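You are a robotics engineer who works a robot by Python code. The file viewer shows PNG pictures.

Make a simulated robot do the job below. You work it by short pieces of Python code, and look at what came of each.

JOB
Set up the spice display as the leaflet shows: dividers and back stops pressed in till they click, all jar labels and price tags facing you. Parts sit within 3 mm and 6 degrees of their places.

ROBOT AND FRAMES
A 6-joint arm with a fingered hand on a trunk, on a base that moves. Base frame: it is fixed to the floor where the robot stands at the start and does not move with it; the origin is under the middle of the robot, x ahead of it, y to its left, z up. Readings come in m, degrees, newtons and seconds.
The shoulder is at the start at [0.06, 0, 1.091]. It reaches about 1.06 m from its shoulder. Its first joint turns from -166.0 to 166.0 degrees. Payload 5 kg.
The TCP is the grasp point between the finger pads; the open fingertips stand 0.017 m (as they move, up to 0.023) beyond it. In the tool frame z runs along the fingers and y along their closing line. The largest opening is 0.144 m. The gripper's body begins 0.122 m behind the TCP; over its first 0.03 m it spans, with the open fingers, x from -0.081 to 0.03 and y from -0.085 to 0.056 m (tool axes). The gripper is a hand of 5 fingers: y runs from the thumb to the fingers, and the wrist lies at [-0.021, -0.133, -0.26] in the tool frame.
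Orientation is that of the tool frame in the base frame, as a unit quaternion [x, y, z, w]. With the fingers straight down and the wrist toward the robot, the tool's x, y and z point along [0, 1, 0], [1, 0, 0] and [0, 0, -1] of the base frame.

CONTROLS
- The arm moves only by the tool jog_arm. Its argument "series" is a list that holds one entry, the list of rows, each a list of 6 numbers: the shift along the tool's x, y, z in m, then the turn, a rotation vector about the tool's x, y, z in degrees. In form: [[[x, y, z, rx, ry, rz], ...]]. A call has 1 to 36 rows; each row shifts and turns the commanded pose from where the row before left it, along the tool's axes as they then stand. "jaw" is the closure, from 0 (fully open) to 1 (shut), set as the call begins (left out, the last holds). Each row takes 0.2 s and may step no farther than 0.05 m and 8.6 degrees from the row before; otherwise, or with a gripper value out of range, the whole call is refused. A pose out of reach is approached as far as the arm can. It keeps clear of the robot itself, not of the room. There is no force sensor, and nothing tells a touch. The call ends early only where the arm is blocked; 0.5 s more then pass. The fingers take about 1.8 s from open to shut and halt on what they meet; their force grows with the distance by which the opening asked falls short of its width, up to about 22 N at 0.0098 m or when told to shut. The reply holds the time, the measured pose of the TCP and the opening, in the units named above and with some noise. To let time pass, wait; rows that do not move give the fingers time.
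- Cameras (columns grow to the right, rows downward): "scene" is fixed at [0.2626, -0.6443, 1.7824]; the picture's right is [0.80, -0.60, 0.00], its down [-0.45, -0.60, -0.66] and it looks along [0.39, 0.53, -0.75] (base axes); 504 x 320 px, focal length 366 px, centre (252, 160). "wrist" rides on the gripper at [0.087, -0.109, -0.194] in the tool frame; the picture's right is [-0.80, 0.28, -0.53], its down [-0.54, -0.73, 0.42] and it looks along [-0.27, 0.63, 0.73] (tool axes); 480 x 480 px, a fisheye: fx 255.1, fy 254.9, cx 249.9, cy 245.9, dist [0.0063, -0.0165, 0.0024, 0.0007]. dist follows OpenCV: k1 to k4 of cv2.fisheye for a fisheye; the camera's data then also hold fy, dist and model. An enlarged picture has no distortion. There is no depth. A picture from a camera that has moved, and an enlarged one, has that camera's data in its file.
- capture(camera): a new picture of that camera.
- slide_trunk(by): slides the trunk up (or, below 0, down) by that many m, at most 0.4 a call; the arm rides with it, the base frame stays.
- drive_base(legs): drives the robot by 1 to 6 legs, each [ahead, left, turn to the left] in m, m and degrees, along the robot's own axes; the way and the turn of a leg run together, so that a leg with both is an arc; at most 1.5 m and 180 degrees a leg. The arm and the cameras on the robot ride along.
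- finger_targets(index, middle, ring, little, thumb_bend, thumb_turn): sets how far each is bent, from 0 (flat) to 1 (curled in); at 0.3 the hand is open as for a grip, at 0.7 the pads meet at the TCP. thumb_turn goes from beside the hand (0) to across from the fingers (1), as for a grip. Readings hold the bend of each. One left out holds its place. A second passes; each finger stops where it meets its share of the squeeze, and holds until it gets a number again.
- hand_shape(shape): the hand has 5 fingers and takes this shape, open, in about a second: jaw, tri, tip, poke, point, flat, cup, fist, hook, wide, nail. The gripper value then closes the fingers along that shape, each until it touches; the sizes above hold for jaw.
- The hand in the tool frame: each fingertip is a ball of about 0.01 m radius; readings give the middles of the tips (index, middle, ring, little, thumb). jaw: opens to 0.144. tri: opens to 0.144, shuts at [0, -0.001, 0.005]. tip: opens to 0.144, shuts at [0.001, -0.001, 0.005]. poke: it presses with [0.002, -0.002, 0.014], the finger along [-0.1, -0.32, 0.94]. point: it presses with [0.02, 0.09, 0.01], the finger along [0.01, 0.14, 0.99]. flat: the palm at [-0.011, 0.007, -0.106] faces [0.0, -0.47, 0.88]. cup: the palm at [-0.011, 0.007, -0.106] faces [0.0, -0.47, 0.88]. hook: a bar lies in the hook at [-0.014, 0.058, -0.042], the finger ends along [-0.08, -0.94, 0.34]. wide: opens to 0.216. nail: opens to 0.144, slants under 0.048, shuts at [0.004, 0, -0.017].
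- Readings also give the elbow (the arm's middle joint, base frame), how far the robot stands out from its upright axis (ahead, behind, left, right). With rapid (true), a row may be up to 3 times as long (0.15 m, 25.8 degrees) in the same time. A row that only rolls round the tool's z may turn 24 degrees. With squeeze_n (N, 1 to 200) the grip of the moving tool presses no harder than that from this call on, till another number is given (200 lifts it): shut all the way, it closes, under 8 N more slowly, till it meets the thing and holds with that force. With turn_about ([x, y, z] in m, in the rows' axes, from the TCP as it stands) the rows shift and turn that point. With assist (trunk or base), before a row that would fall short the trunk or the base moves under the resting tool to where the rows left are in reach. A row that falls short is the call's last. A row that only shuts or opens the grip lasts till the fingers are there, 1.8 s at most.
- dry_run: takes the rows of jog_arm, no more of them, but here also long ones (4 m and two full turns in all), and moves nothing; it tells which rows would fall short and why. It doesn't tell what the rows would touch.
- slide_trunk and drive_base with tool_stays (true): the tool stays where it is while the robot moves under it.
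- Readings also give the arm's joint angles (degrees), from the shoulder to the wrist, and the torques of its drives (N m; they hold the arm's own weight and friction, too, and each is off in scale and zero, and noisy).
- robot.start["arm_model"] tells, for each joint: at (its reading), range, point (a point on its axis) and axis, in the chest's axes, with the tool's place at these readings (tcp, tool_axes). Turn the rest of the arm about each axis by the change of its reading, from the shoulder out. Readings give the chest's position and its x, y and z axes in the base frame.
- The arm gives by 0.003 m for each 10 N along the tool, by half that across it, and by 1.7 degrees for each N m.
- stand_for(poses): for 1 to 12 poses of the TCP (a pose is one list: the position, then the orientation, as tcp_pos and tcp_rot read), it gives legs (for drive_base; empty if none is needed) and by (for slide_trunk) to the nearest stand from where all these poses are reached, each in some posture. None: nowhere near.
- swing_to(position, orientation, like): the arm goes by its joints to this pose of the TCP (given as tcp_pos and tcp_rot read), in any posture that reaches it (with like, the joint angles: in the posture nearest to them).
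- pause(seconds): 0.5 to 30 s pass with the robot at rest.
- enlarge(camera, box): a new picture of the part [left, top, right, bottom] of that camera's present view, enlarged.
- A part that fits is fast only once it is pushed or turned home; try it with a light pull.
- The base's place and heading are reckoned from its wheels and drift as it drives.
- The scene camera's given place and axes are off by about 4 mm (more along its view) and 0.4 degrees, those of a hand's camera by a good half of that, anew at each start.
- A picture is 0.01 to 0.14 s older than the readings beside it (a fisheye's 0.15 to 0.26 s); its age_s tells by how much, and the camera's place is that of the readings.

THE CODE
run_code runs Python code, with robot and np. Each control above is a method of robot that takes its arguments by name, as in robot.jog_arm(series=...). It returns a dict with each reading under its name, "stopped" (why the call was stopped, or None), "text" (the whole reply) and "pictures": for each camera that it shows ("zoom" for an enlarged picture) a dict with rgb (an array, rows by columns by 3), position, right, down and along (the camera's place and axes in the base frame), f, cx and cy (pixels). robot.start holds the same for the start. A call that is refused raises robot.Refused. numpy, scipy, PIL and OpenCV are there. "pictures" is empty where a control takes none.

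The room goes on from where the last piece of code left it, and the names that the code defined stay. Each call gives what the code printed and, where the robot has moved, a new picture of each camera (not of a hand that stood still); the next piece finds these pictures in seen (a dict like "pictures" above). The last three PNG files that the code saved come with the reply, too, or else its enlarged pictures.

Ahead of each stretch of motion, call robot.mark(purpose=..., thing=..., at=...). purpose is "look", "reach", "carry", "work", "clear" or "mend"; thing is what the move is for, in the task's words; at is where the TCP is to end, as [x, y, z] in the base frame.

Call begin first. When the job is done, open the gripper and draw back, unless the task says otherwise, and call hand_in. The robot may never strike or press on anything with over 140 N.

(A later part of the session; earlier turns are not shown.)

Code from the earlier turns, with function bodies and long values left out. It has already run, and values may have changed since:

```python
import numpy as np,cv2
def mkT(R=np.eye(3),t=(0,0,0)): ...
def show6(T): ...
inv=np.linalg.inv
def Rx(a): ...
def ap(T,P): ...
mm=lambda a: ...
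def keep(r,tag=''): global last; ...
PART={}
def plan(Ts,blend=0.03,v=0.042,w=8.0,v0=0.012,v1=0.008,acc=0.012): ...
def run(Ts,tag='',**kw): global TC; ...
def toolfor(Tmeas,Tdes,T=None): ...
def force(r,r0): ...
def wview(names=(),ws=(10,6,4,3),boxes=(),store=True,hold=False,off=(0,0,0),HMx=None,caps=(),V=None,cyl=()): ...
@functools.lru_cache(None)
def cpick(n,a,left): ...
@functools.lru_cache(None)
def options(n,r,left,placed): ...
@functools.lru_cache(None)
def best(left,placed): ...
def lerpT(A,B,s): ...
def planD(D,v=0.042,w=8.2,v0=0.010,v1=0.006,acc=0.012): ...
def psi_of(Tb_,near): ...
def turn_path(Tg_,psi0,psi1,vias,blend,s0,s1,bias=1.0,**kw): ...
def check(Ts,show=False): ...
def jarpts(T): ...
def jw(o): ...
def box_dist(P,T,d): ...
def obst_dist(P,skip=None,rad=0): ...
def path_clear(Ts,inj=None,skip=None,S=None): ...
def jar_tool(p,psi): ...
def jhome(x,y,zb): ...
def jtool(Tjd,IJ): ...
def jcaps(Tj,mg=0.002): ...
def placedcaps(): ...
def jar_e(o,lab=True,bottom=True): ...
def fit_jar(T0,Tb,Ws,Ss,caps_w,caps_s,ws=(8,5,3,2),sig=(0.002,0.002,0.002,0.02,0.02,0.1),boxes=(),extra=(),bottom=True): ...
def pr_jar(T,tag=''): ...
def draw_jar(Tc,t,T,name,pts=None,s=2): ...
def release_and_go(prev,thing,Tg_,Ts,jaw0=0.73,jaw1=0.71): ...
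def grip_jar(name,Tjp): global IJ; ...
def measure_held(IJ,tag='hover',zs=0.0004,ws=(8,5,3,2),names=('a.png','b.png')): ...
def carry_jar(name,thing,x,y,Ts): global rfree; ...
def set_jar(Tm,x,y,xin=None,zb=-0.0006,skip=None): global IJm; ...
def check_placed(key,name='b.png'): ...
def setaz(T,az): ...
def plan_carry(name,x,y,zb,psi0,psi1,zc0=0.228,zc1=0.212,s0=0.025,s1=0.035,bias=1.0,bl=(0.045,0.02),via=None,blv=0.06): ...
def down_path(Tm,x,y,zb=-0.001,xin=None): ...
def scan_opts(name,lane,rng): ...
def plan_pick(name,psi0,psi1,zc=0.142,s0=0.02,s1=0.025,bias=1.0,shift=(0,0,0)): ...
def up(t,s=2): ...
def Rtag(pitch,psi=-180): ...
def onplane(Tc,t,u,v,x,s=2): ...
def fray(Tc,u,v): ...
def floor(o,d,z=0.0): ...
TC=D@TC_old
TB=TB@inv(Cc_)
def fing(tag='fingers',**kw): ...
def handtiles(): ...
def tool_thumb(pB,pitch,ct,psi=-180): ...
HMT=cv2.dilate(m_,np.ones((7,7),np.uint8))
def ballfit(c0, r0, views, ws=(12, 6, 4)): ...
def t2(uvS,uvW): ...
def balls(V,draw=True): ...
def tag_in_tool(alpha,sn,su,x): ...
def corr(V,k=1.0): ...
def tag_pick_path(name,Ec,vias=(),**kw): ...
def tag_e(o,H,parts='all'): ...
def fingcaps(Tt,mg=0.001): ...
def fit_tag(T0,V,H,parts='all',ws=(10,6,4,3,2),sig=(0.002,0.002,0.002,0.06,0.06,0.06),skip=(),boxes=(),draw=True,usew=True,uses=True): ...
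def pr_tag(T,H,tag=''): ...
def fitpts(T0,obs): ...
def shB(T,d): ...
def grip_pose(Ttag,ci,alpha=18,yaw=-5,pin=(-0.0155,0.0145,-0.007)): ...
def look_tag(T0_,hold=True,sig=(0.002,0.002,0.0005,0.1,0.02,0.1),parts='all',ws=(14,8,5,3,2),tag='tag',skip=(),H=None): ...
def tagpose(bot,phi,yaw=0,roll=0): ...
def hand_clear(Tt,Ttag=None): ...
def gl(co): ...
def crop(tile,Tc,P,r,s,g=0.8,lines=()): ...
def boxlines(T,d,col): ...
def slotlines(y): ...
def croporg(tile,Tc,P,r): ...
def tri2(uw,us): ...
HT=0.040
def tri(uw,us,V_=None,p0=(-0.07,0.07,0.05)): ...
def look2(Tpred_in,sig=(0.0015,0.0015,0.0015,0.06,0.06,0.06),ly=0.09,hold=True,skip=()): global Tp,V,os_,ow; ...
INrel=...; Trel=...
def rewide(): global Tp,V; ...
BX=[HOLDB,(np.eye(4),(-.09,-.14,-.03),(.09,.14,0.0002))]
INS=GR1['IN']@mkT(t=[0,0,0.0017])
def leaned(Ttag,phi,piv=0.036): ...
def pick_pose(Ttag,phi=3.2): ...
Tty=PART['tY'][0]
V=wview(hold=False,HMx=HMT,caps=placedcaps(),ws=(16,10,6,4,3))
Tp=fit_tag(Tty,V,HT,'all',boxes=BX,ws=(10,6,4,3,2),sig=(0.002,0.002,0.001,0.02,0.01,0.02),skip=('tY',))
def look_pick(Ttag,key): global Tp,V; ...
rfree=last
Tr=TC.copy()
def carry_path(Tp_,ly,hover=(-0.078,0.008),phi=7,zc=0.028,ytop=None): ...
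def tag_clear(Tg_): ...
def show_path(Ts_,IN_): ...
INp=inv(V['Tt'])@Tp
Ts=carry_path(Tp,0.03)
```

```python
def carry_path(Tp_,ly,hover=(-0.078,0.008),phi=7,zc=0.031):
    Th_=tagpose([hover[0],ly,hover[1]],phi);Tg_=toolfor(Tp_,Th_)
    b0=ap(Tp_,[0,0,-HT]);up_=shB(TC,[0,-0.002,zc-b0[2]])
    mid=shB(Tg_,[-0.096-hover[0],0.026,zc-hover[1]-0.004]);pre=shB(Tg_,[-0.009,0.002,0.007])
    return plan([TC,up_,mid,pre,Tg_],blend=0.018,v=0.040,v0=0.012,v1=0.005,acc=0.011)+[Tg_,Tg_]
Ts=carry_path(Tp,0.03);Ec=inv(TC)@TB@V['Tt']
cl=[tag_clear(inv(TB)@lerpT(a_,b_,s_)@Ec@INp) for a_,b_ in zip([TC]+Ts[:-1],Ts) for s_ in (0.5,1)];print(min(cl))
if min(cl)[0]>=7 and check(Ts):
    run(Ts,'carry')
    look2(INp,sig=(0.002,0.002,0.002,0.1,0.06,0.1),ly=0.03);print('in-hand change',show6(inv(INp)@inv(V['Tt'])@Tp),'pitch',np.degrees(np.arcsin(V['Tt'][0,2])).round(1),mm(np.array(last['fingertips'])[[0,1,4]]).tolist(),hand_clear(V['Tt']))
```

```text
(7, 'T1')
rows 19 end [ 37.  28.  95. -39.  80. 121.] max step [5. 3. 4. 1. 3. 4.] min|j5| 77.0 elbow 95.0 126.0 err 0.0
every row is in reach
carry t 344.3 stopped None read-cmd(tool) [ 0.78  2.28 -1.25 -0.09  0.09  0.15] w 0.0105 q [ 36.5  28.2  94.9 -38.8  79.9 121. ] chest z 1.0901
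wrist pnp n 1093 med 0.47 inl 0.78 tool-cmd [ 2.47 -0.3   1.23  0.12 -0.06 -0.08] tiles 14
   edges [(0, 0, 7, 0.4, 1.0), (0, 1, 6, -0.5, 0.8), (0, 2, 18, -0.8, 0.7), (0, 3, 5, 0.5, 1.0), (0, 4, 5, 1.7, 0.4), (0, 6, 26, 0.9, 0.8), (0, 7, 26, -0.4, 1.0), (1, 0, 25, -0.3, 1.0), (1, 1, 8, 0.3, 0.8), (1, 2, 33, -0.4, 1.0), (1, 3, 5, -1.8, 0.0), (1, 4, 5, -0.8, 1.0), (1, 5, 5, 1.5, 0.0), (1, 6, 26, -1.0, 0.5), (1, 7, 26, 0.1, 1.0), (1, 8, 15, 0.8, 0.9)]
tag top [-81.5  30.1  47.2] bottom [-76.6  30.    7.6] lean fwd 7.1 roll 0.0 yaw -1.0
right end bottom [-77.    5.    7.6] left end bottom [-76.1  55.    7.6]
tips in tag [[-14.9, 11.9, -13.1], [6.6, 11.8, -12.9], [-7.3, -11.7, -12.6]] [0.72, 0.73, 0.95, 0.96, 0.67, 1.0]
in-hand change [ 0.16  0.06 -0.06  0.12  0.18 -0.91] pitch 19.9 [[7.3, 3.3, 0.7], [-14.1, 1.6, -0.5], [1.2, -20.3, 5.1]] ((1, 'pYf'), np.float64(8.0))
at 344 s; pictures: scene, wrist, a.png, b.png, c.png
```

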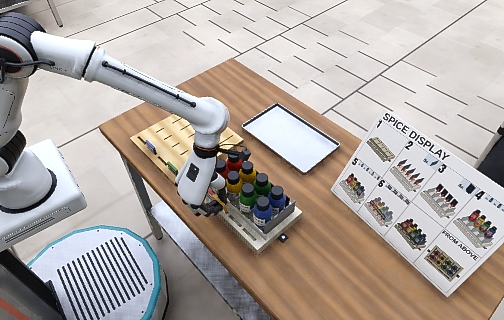

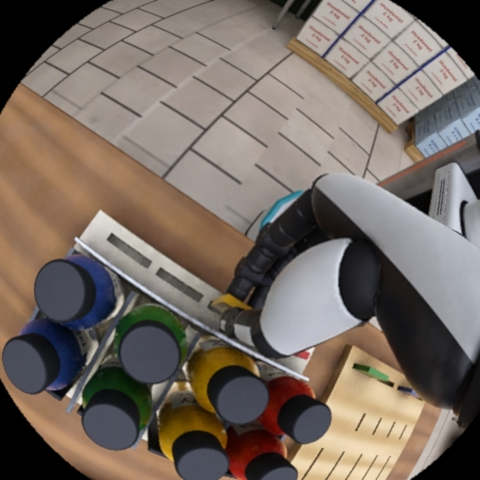

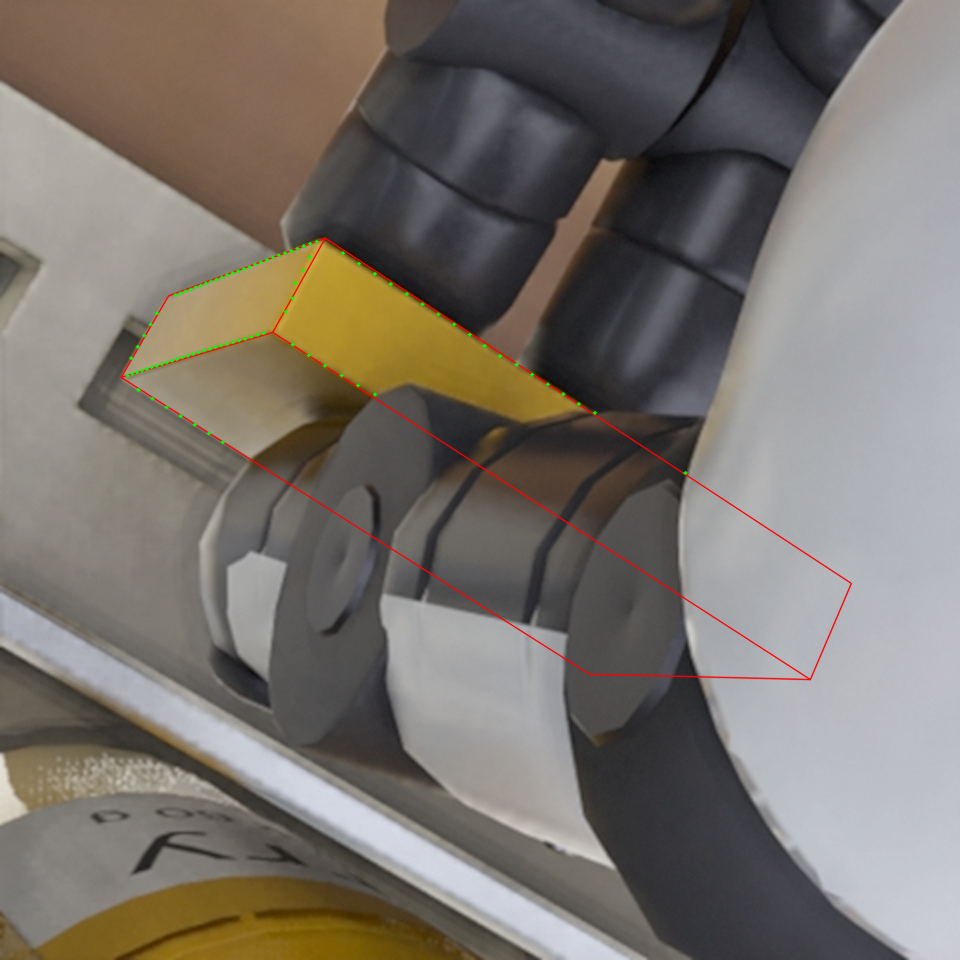

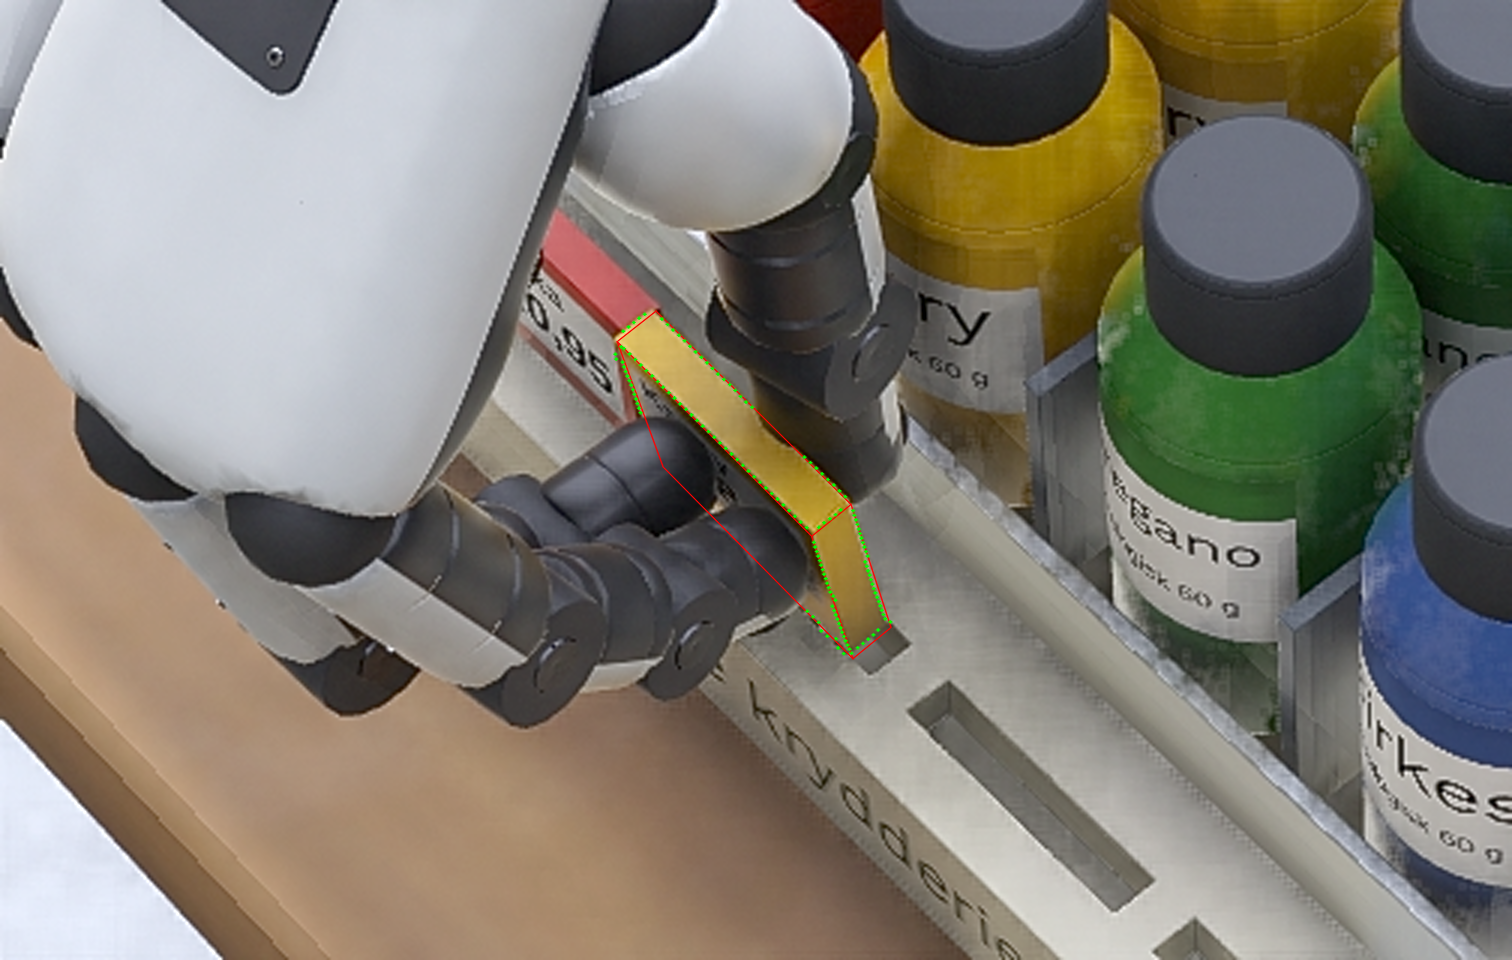

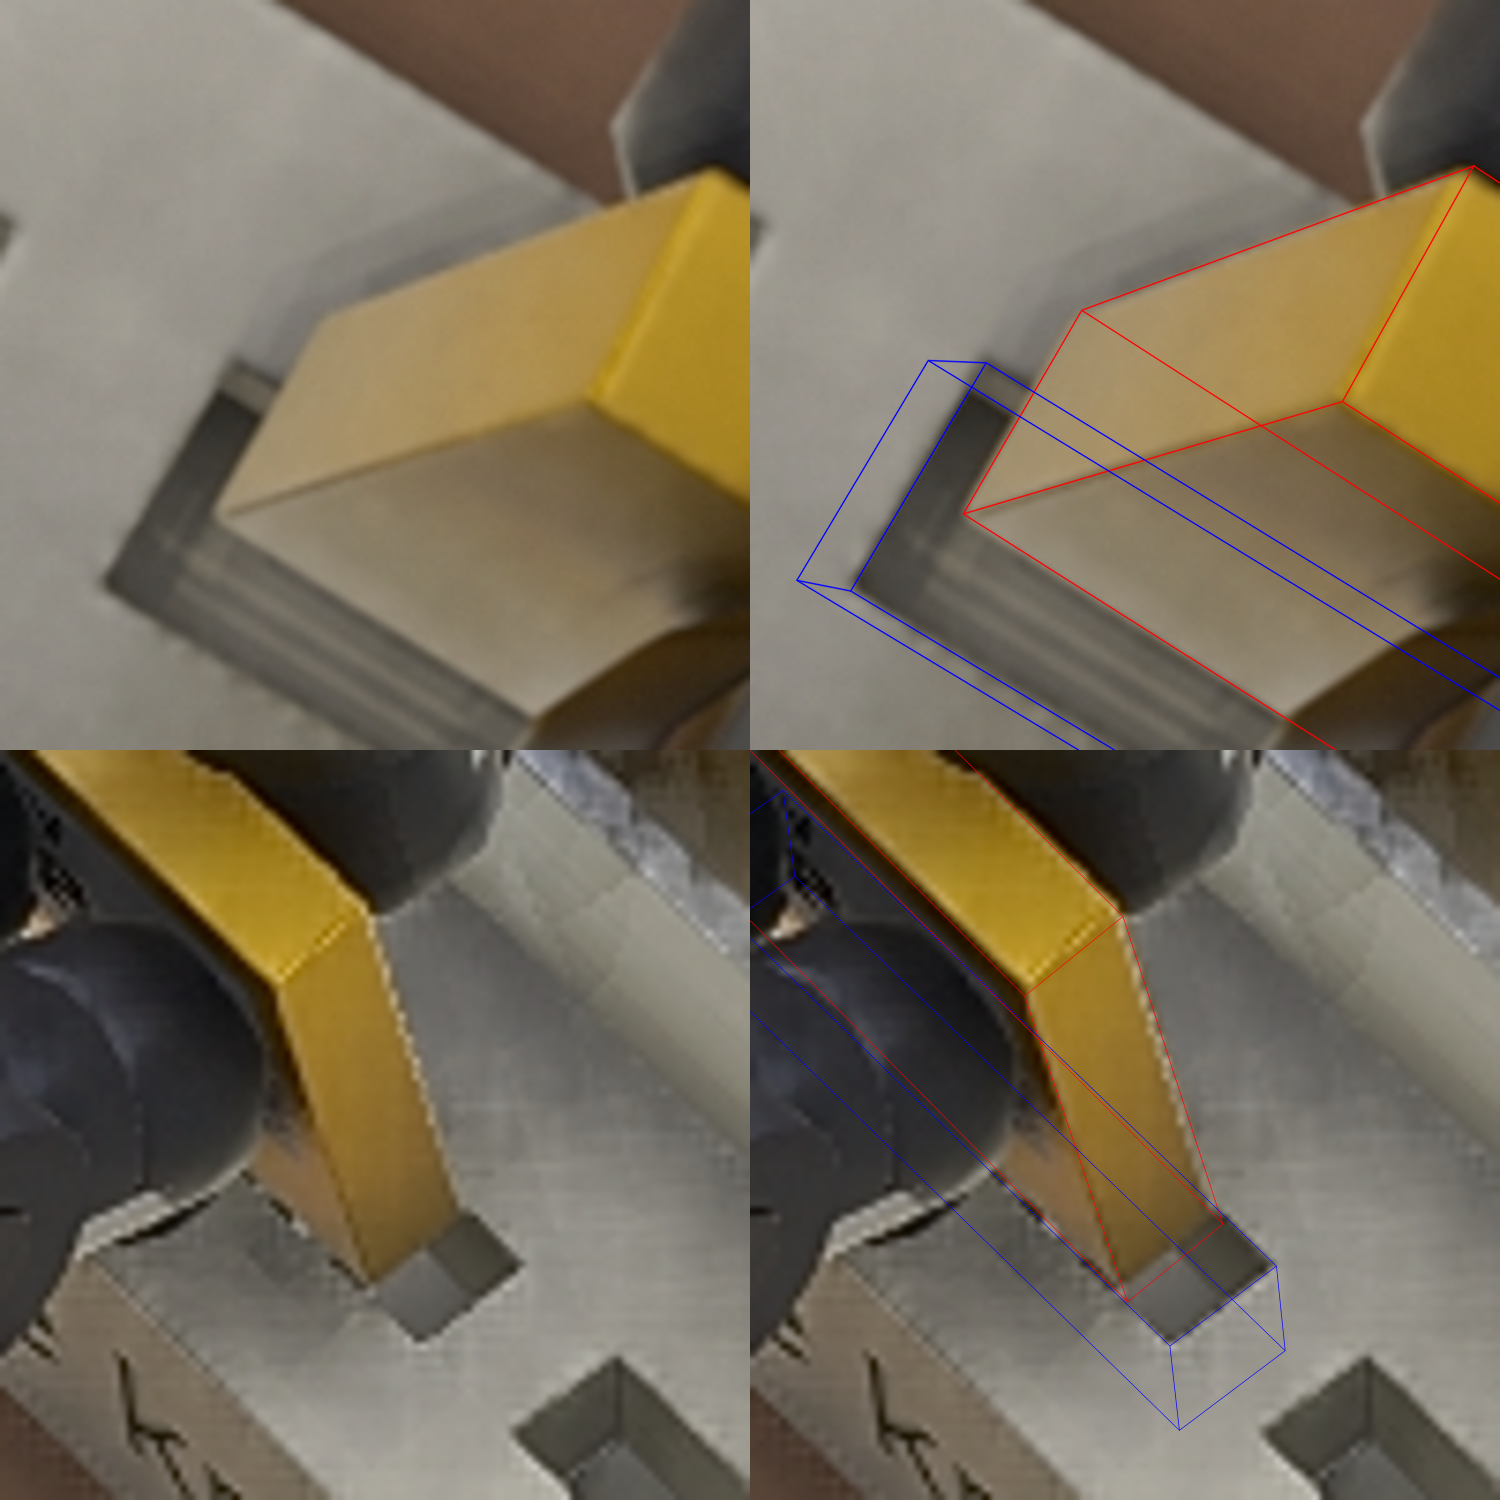

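```python
for n_,uw,us in [('bot front',(328,317),(372,535)),('bot back',(216,514),(461,458)),('top front',(714,168),(276,238)),('top back',(592,400),(368,162)),('slot front',(235,355),(420,592)),('slot back',(103,583),(523,513))]:
    print(n_,*tri2(uw,us))
ipd,r_=tri((343,560),(871,353));print('IP disc',mm(ipd),r_,'tool',mm(ap(inv(V['Tt']),ipd)))
nl,r_=tri((210,655),(906,425));print('nail',mm(nl),r_,'tool',mm(ap(inv(V['Tt']),nl)))
Tq=fit_tag(mkT(t=[-0.0001,0.0001,0.0012])@Tp,V,HT,'all',boxes=BX,ws=(3,2),sig=(0.002,0.002,0.002,0.1,0.06,0.1),draw=False);pr_tag(Tq,HT,'refit')
ft=np.array(last['fingertips'])
for phi in (7,8,9):
    Td=tagpose([-0.0737,0.03,-0.0055],phi);M_=Td@inv(Tq)
    print(phi,'IP',mm(ap(M_,ipd)),'nail',mm(ap(M_,nl)),'tips',mm(ap(M_@V['Tt'],ft[[0,1,4]])).tolist(),hand_clear(M_@V['Tt']))
```

```text
bot front [-80.6   4.9   8.5] [ 0.5 -0.   1.4  0.4]
bot back [-73.    4.8   9.6] [ 0.6 -0.   1.6  0.4]
top front [-85.6   4.8  47.5] [ 0.2 -0.   0.7  0.3]
top back [-78.    5.   48.1] [ 0.2 -0.   0.7  0.2]
slot front [-78.6   4.2   0.9] [ 0.  -0.   0.1  0. ]
slot back [-69.7   4.3   0.7] [ 0.1 -0.   0.2  0.1]
IP disc [-65.5  11.6  69. ] [0.6 0.  2.  0.9] tool [ 14.5 -33.5 -24.1]
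nail [-57.   15.8  37.1] [ 0.8 -0.   2.5  0.8] tool [  8.4 -31.    8.5]
   edges [(0, 0, 8, 0.3, 1.0), (0, 1, 6, -0.4, 0.8), (0, 2, 18, -0.8, 0.6), (0, 3, 5, 0.4, 1.0), (0, 4, 5, 0.1, 0.6), (0, 6, 25, 0.9, 0.8), (0, 7, 26, -0.4, 1.0), (1, 0, 25, -0.3, 1.0), (1, 1, 8, -0.3, 0.6), (1, 2, 33, -0.4, 1.0), (1, 3, 5, -1.8, 0.0), (1, 4, 5, -0.7, 1.0), (1, 5, 5, 1.5, 0.0), (1, 6, 26, -1.0, 0.5), (1, 7, 26, 0.1, 1.0), (1, 8, 15, 0.8, 0.8)]
refit top [-81.5  30.1  47.3] bottom [-76.5  30.    7.6] lean fwd 7.2 roll 0.1 yaw -1.0
7 IP [-62.2  11.8  55.9] nail [-53.8  16.1  23.9] tips [[-88.8, 15.1, 19.7], [-88.7, 36.6, 19.9], [-65.4, 22.7, 23.0]] ((-2, 'pYf'), np.float64(0.3))
8 IP [-63.3  11.8  56.1] nail [-54.4  16.1  24.3] tips [[-89.2, 15.1, 19.4], [-89.1, 36.6, 19.6], [-65.9, 22.7, 23.2]] ((-1, 'pYf'), np.float64(0.9))
9 IP [-64.3  11.8  56.2] nail [-54.9  16.1  24.6] tips [[-89.6, 15.1, 19.2], [-89.6, 36.6, 19.4], [-66.4, 22.7, 23.3]] ((0, 'pYf'), np.float64(1.4))
at 344 s; pictures: none, as the robot has not moved
```

```python
Tm=tagpose([-0.07635,0.03005,0.0083],7.2,yaw=-1.0,roll=0)
Td=tagpose([-0.07415,0.030,0.0032],8,roll=-0.3)
Tg=toolfor(Tm,Td);INp=inv(V['Tt'])@Tm
Ts=[shB(lerpT(TC,Tg,0.6),[0,0,0.001]),Tg,Tg,Tg]
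run(Ts,'align')
look2(INp,ly=0.03);print('in-hand change',show6(inv(INp)@inv(V['Tt'])@Tp))
```

```text
align t 345.1 stopped None read-cmd(tool) [ 0.87  1.36 -3.    0.07  0.3   0.29] w 0.0105 q [ 36.9  28.2  95.6 -37.7  77.9 120.7] chest z 1.0901
wrist pnp n 1304 med 0.42 inl 0.83 tool-cmd [ 1.81 -0.74 -0.17  0.29  0.19 -0.02] tiles 14
   edges [(0, 0, 8, 0.1, 1.0), (0, 1, 6, -1.6, 0.0), (0, 2, 19, -0.1, 0.9), (0, 3, 5, 0.2, 1.0), (0, 4, 5, 0.1, 1.0), (0, 6, 26, 0.6, 1.0), (0, 7, 26, -0.8, 1.0), (1, 0, 24, -0.4, 1.0), (1, 1, 8, -0.2, 1.0), (1, 2, 33, -0.1, 1.0), (1, 3, 5, -0.3, 1.0), (1, 4, 5, 0.1, 0.6), (1, 5, 5, 0.2, 1.0), (1, 6, 26, -0.0, 0.9), (1, 7, 26, -0.1, 0.9), (1, 8, 15, 0.1, 1.0)]
tag top [-80.1  30.3  43.1] bottom [-74.5  30.6   3.5] lean fwd 8.0 roll -0.5 yaw 0.2
right end bottom [-74.4   5.6   3.3] left end bottom [-74.6  55.6   3.7]
tips in tag [[-14.7, 11.8, -12.7], [6.8, 11.6, -12.6], [-7.2, -11.8, -12.2]] [0.72, 0.73, 0.95, 0.96, 0.67, 1.0]
in-hand change [-0.27  0.35 -1.1   0.21 -0.42  0.31]
at 345 s; pictures: scene, wrist, a.png, b.png, c.png
```

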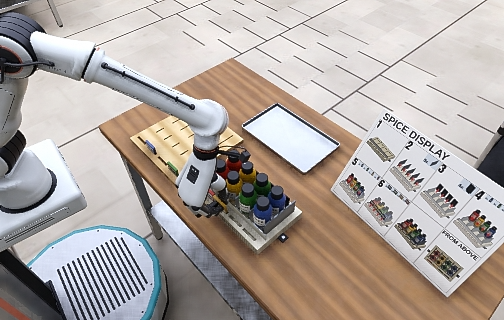

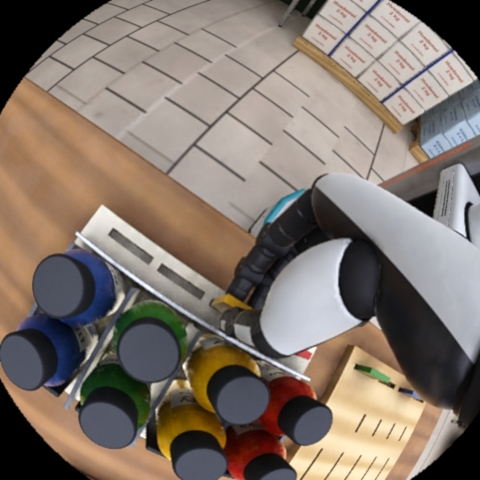

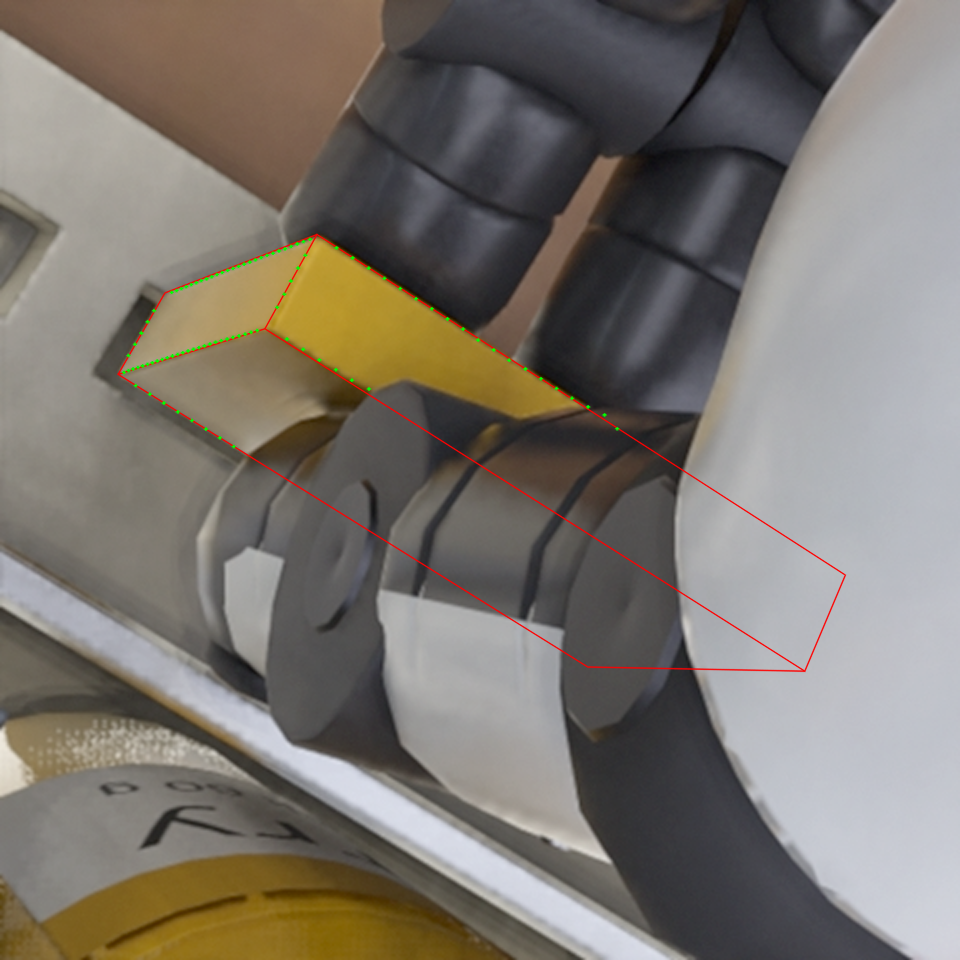

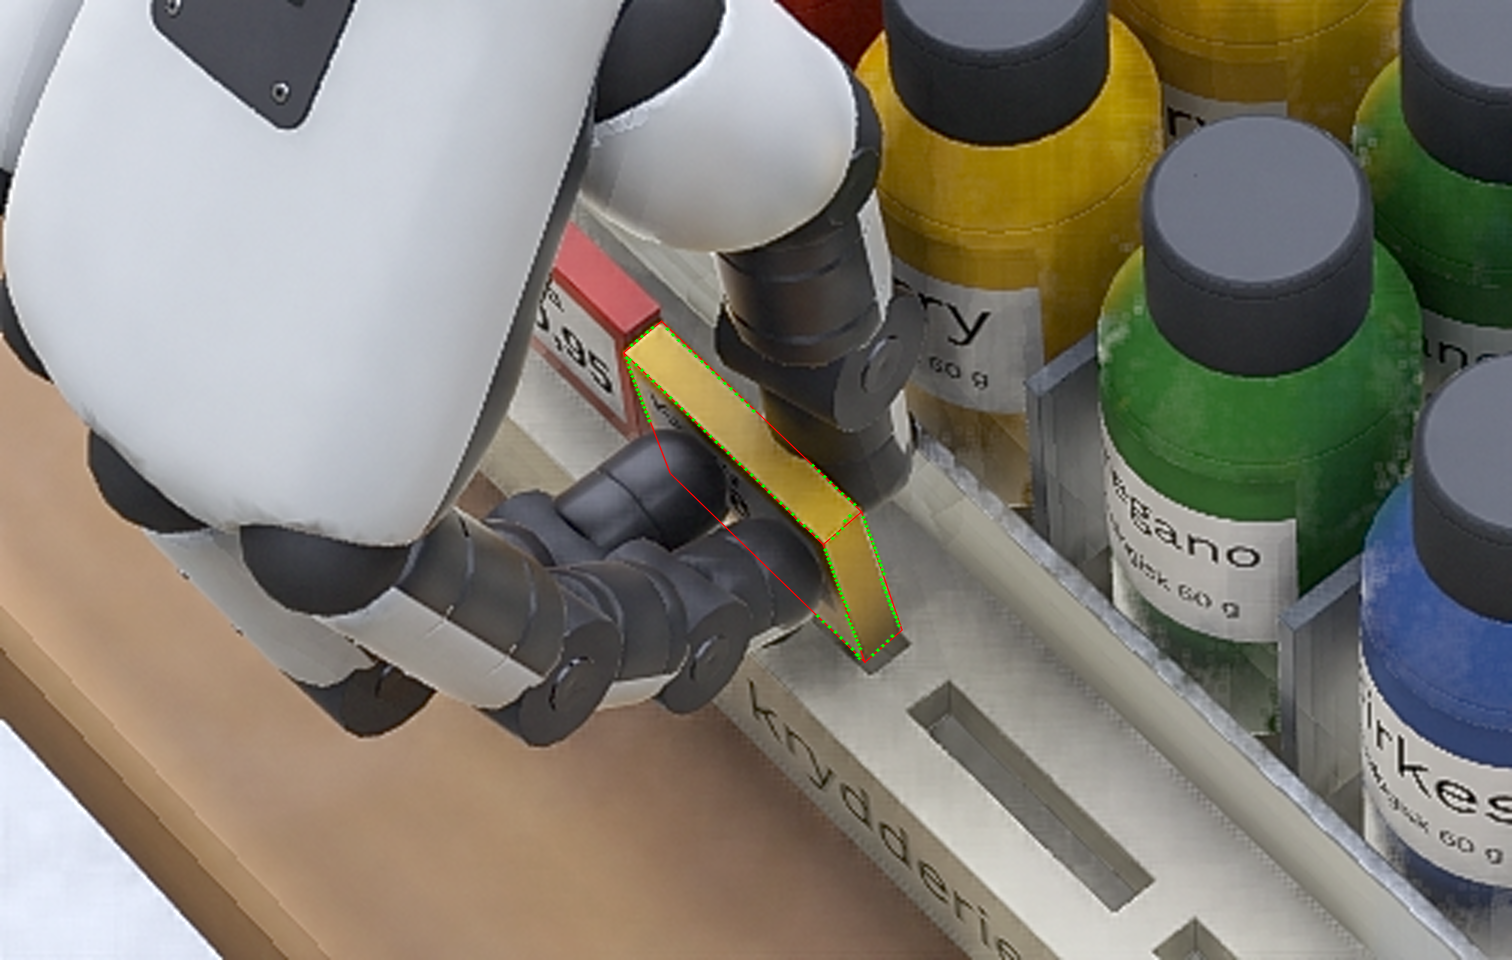

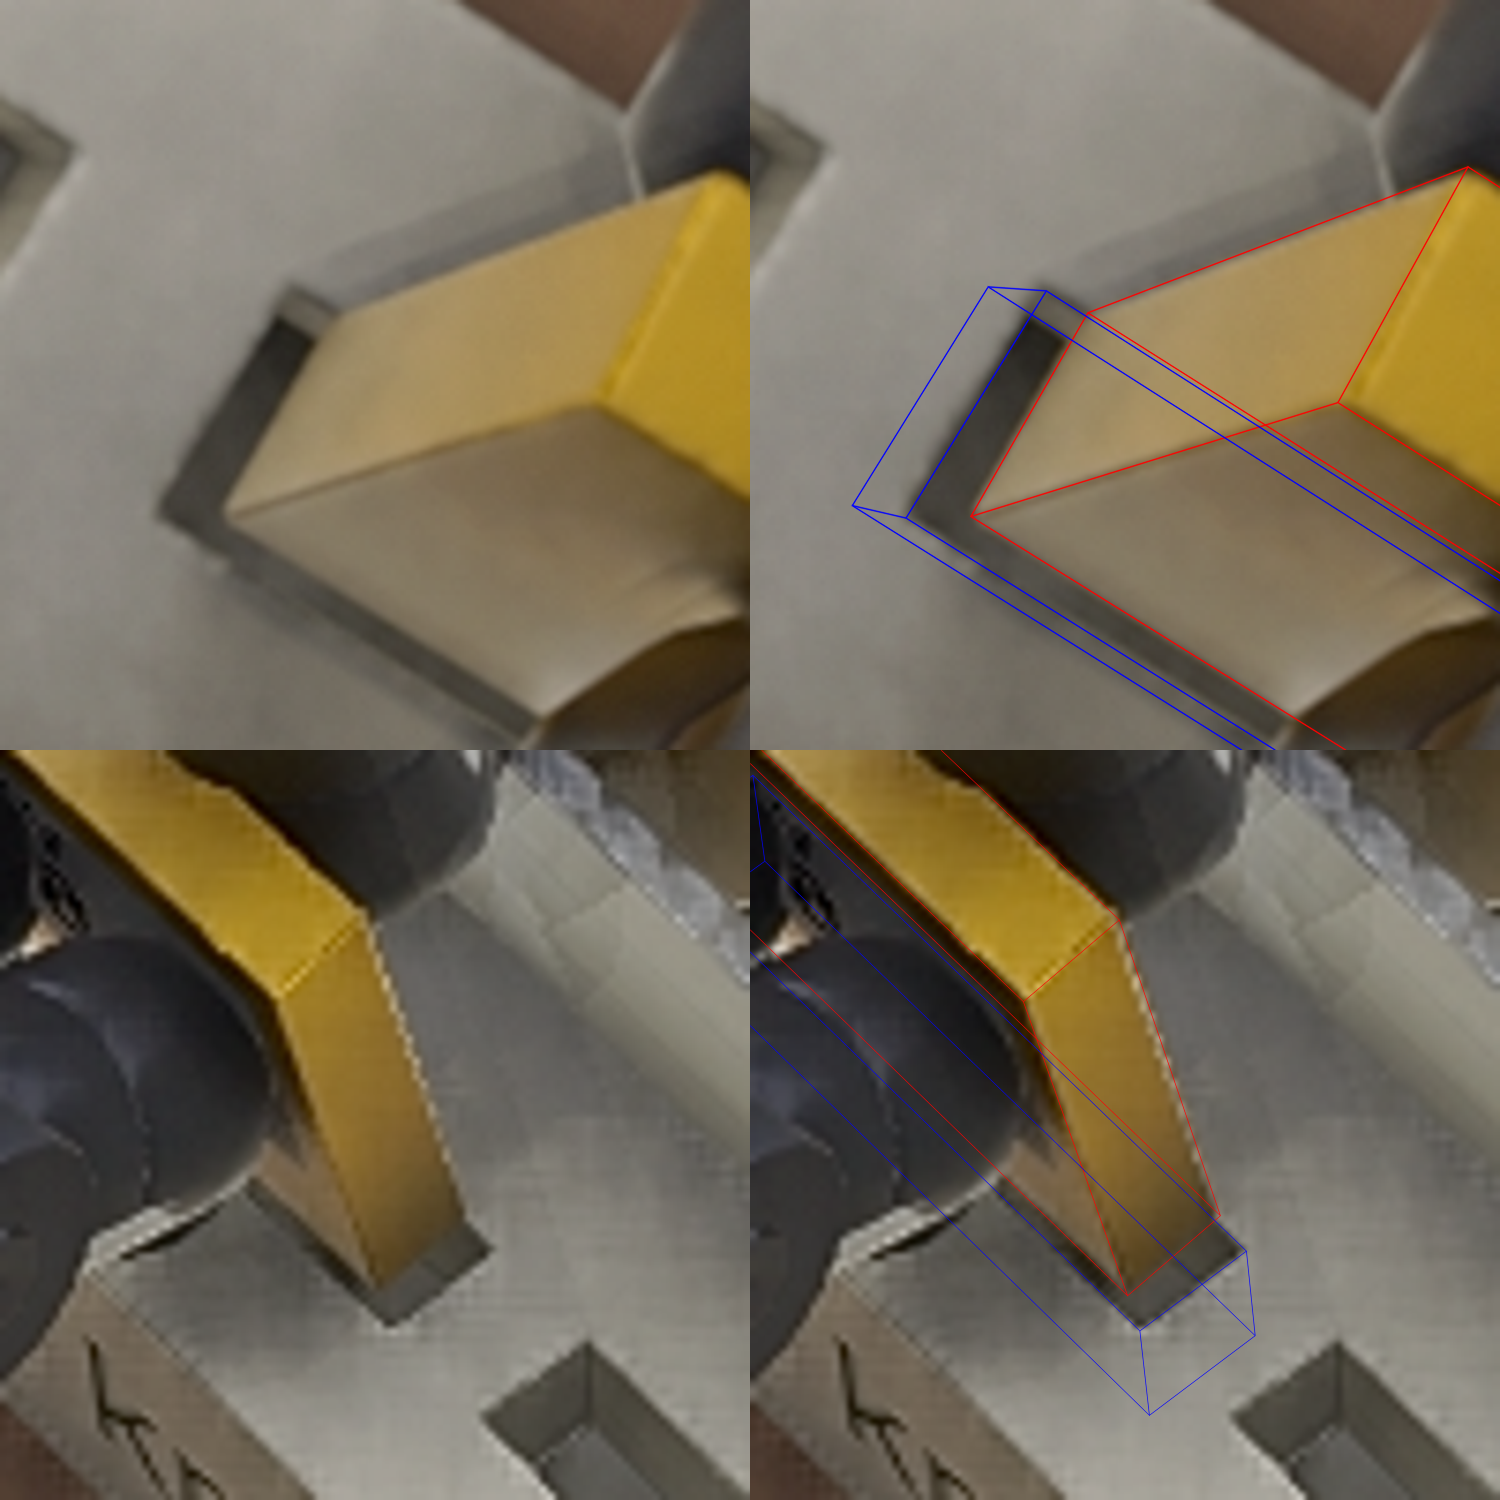

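```python
def insert_release(dx,dy,dzt,ly,name):
    global INp,rfree,INrel,Trel
    INp=inv(V['Tt'])@Tp;rfree=last
    Ta=shB(TC,[dx,dy,-0.0003])
    Ts=[Ta]+[shB(Ta,[0.0003*s_,0,-(dzt-0.0003)*s_]) for s_ in (0.12,0.3,0.52,0.78,1.0)];Ts+=[Ts[-1]]*2
    run(Ts,'insert');print('force',force(last,rfree))
    look2(INp,ly=ly);ch=show6(inv(INp)@inv(V['Tt'])@Tp);print('in-hand change',ch)
    if ap(Tp,[0,0,-HT])[2]<-0.004 and abs(np.array(ch)[:3]).max()<1.3:
        INrel=Tp.copy();Trel=V['Tt'].copy()
        robot.mark(purpose='clear',thing=name,at=shB(TC,[-0.009,0.0,0.024])[:3,3].tolist())
        fing('release',index=0.665,middle=0.665);print('force',force(last,rfree));after_release()
def after_release():
    global V,Tp
    V=wview(hold=True,HMx=HMT,caps=placedcaps(),ws=(28,20,14,10,6,4,3))
    Tp=fit_tag(INrel,V,HT,'all',boxes=BX,ws=(14,8,6,4,3,2),sig=(0.002,0.002,0.003,0.08,0.06,0.03));pr_tag(Tp,HT,'tag')
    print('tips in tag',mm(ap(inv(Tp)@V['Tt'],np.array(last['fingertips'])[[0,1,4]])).tolist(),hand_clear(V['Tt']),'hand moved (B)',mm(V['Tt'][:3,3]-Trel[:3,3]))
    print('tips in B',mm(ap(V['Tt'],np.array(last['fingertips'])[[0,1,4]])).tolist())
insert_release(0.00025,-0.0005,0.0082,0.03,'yellow price tag')
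```

```text
insert t 347.1 stopped None read-cmd(tool) [ 1.04  2.02 -3.87  0.23  0.31  0.29] w 0.011 q [ 37.   28.8  95.9 -37.3  76.7 121.3] chest z 1.0901
force [ 1.9  0.7 -1.7]
wrist pnp n 1066 med 0.5 inl 0.74 tool-cmd [ 2.09  0.49 -0.96  0.39  0.23  0.12] tiles 13
   edges [(0, 1, 7, -1.6, 0.0), (0, 2, 20, -0.1, 1.0), (0, 4, 5, 0.1, 1.0), (0, 6, 25, 0.6, 1.0), (0, 7, 24, -0.7, 0.9), (1, 0, 28, -0.4, 1.0), (1, 2, 33, -0.1, 1.0), (1, 4, 5, -0.1, 1.0), (1, 5, 5, 0.1, 1.0), (1, 6, 24, 0.2, 0.9), (1, 7, 24, -0.1, 1.0), (1, 8, 15, -0.1, 1.0)]
tag top [-80.1  29.4  35.8] bottom [-73.8  30.5  -3.7] lean fwd 9.0 roll -1.6 yaw -0.2
right end bottom [-73.9   5.5  -4.4] left end bottom [-73.7  55.5  -3. ]
tips in tag [[-15.0, 12.8, -12.7], [7.6, 12.4, -11.4], [-6.8, -12.5, -13.4]] [0.72, 0.73, 0.95, 0.96, 0.67, 1.0]
in-hand change [-0.04 -0.89  0.47 -0.94 -1.02 -0.46]
at 347 s; pictures: scene, wrist, a.png, b.png, c.png
```

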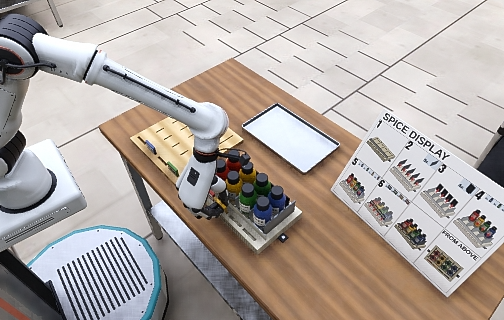

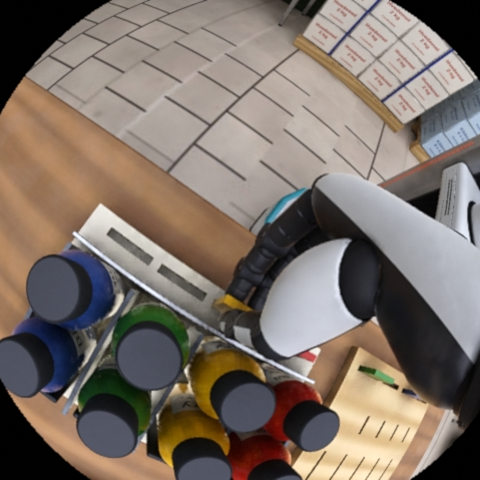

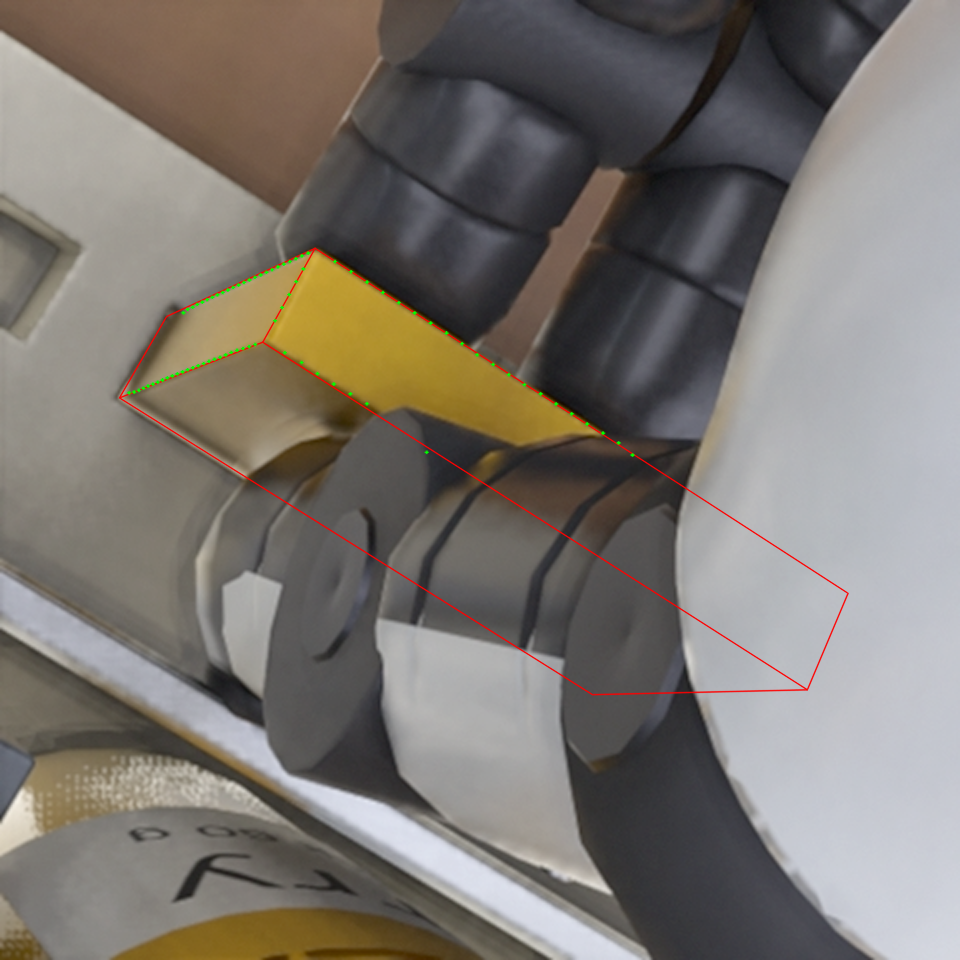

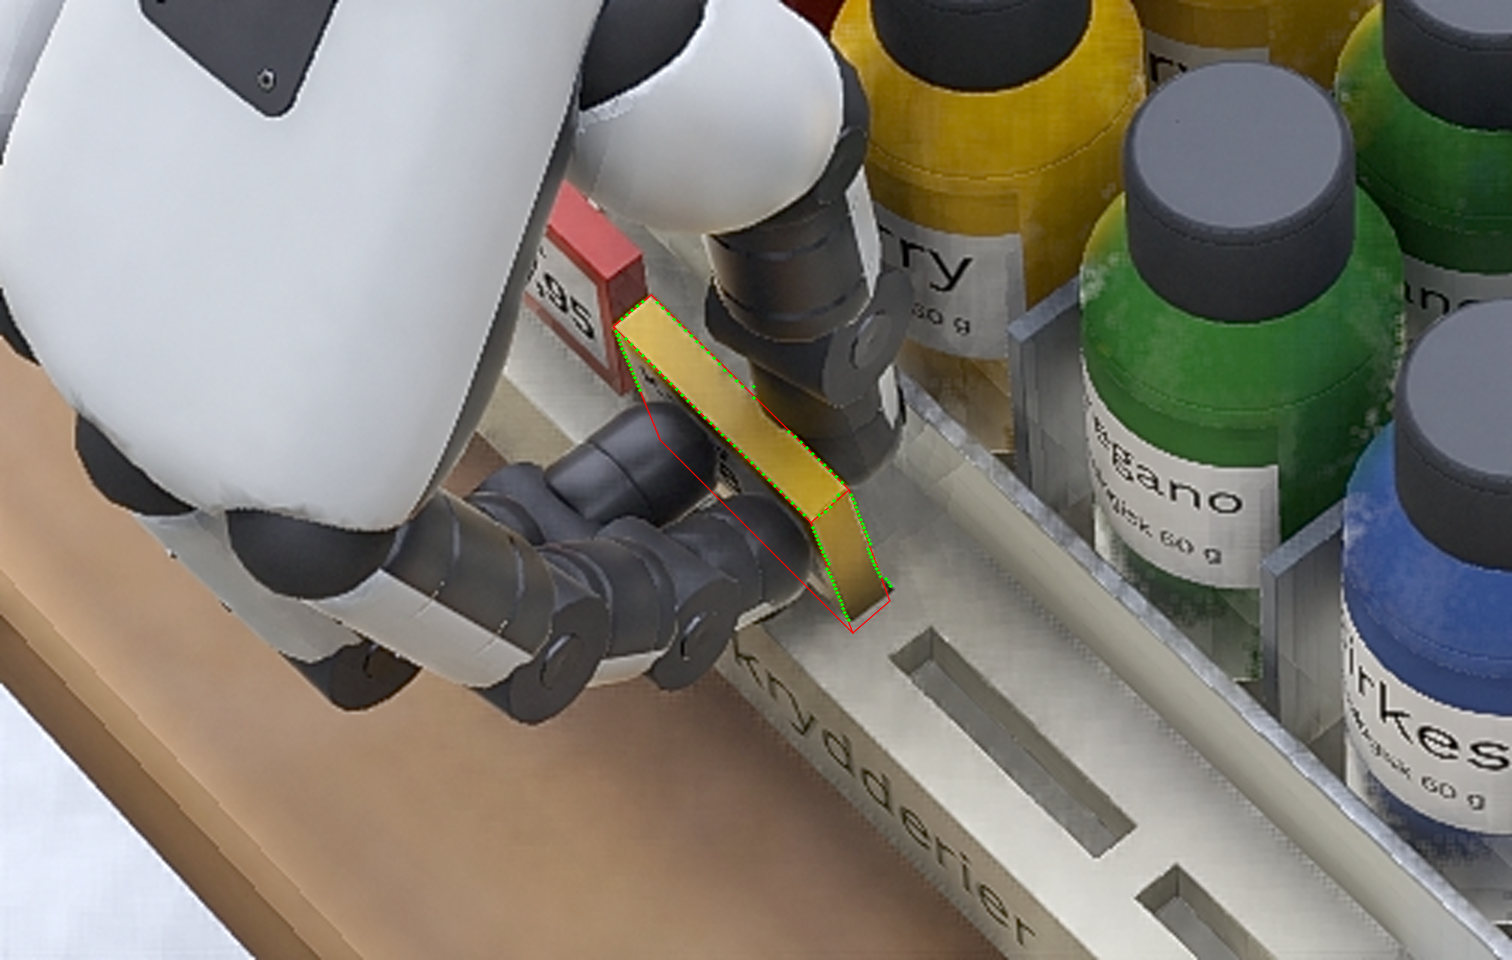

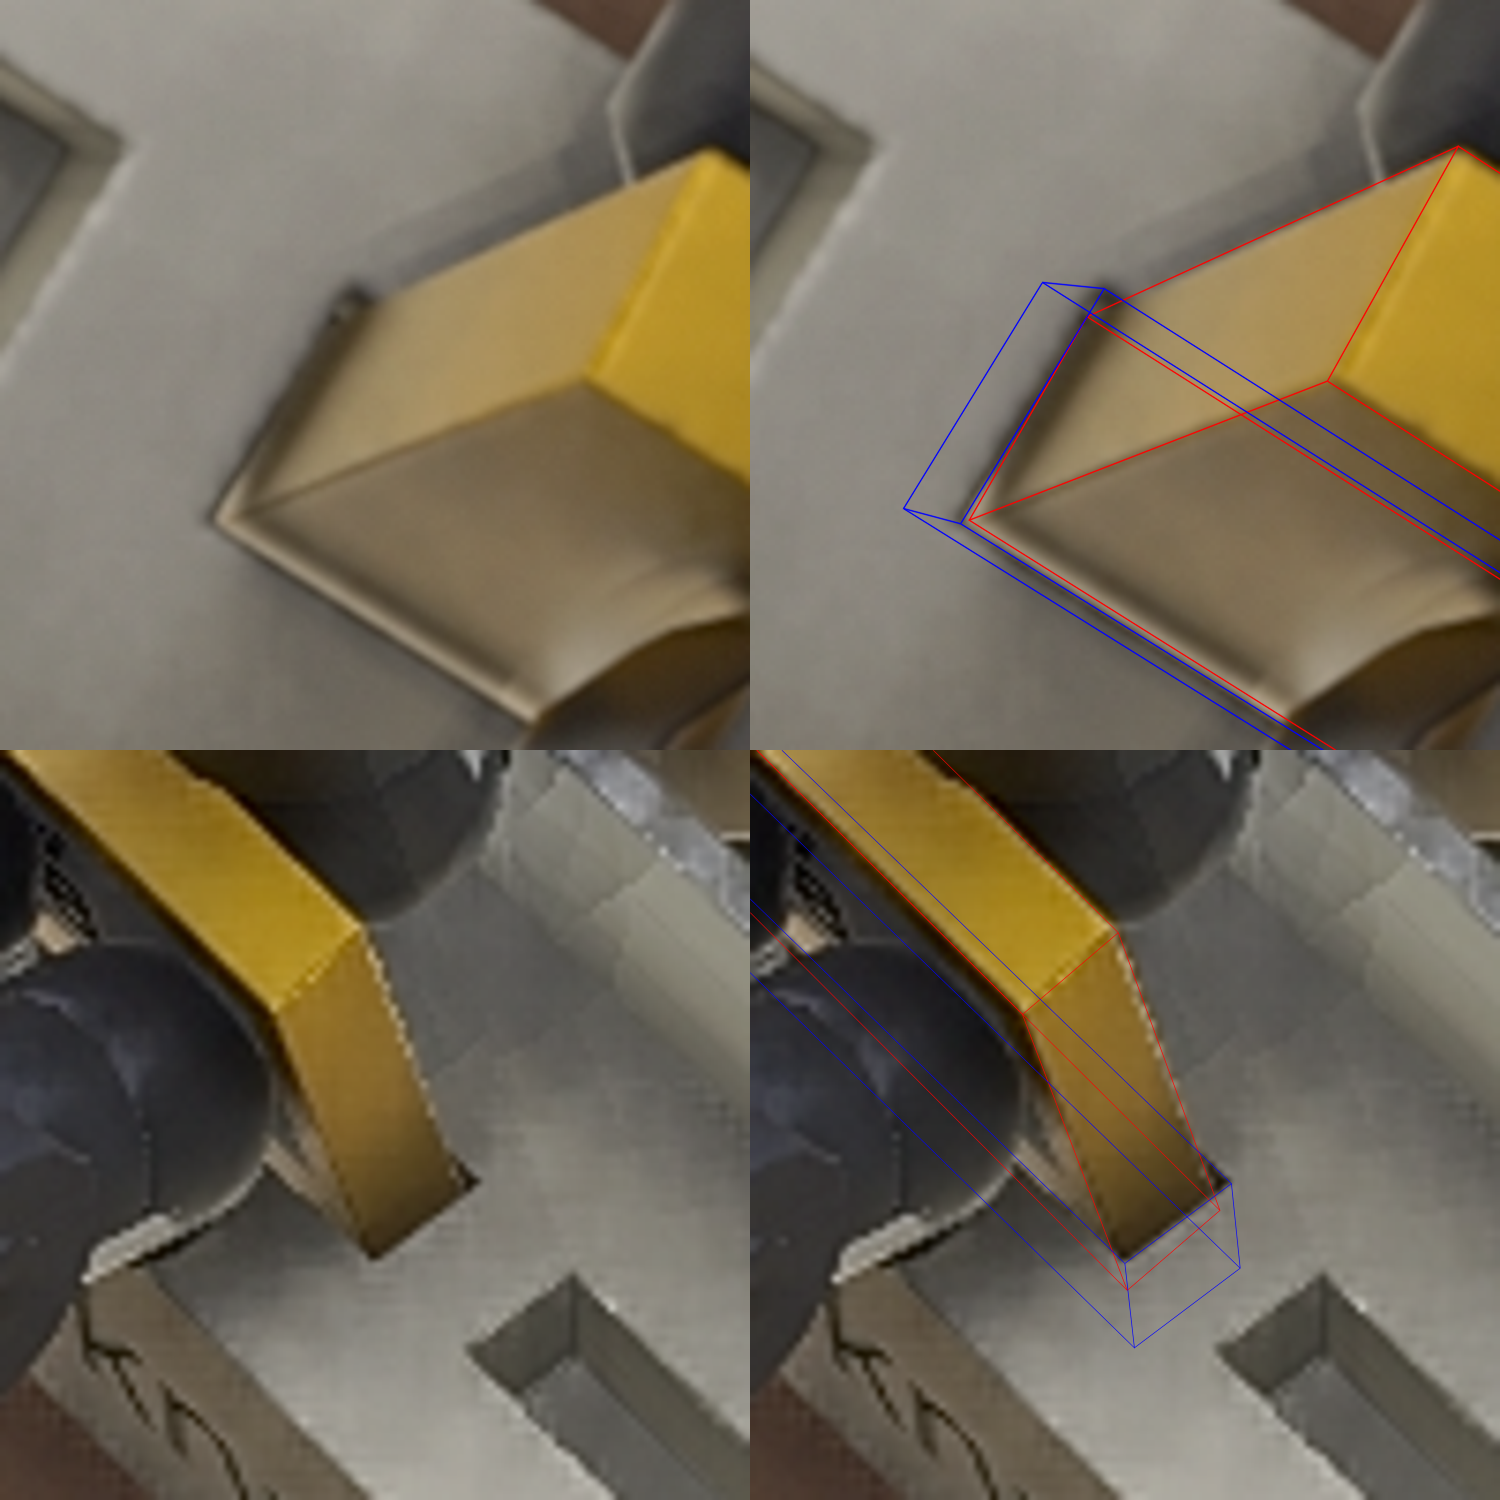

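```python
INrel=Tp.copy();Trel=V['Tt'].copy()
robot.mark(purpose='clear',thing='yellow price tag',at=shB(TC,[-0.009,0.0,0.024])[:3,3].tolist())
fing('release',index=0.665,middle=0.665);print('force',force(last,rfree));after_release()
```

```text
release t 348.3 None w 0.0213 [0.67, 0.66, 0.95, 0.96, 0.68, 1.0] [[7.8, 16.3, 4.9], [-15.0, 17.4, 5.8], [-34.6, -10.0, -79.1], [-51.4, -11.5, -88.5], [0.5, -18.1, 6.6]]
force [-4.3  1.2 -0.9]
wrist pnp n 1053 med 0.43 inl 0.75 tool-cmd [ 2.03 -1.59 -0.07  0.37  0.22 -0.01] tiles 13
   edges [(0, 1, 10, -2.1, 0.1), (0, 2, 22, -0.1, 1.0), (0, 4, 5, 0.1, 1.0), (0, 6, 24, 0.7, 1.0), (0, 7, 23, -0.7, 0.9), (1, 0, 33, -0.4, 1.0), (1, 2, 33, -0.2, 1.0), (1, 4, 5, -0.0, 0.8), (1, 5, 5, 0.1, 1.0), (1, 6, 24, -0.2, 1.0), (1, 7, 23, -0.3, 1.0), (1, 8, 24, 0.0, 1.0)]
tag top [-81.8  29.7  34.9] bottom [-73.7  30.1  -4.3] lean fwd 11.6 roll -0.6 yaw -0.1
tips in tag [[-16.5, 21.5, -18.5], [6.0, 23.9, -21.1], [-6.8, -12.2, -15.2]] ((0, 'pYf'), np.float64(1.6)) hand moved (B) [ 2.3  0.2 -0.1]
tips in B [[-99.1, 13.4, 12.3], [-100.9, 36.0, 9.5], [-66.8, 23.0, 22.4]]
at 348 s; pictures: scene, wrist, a.png, b.png
```

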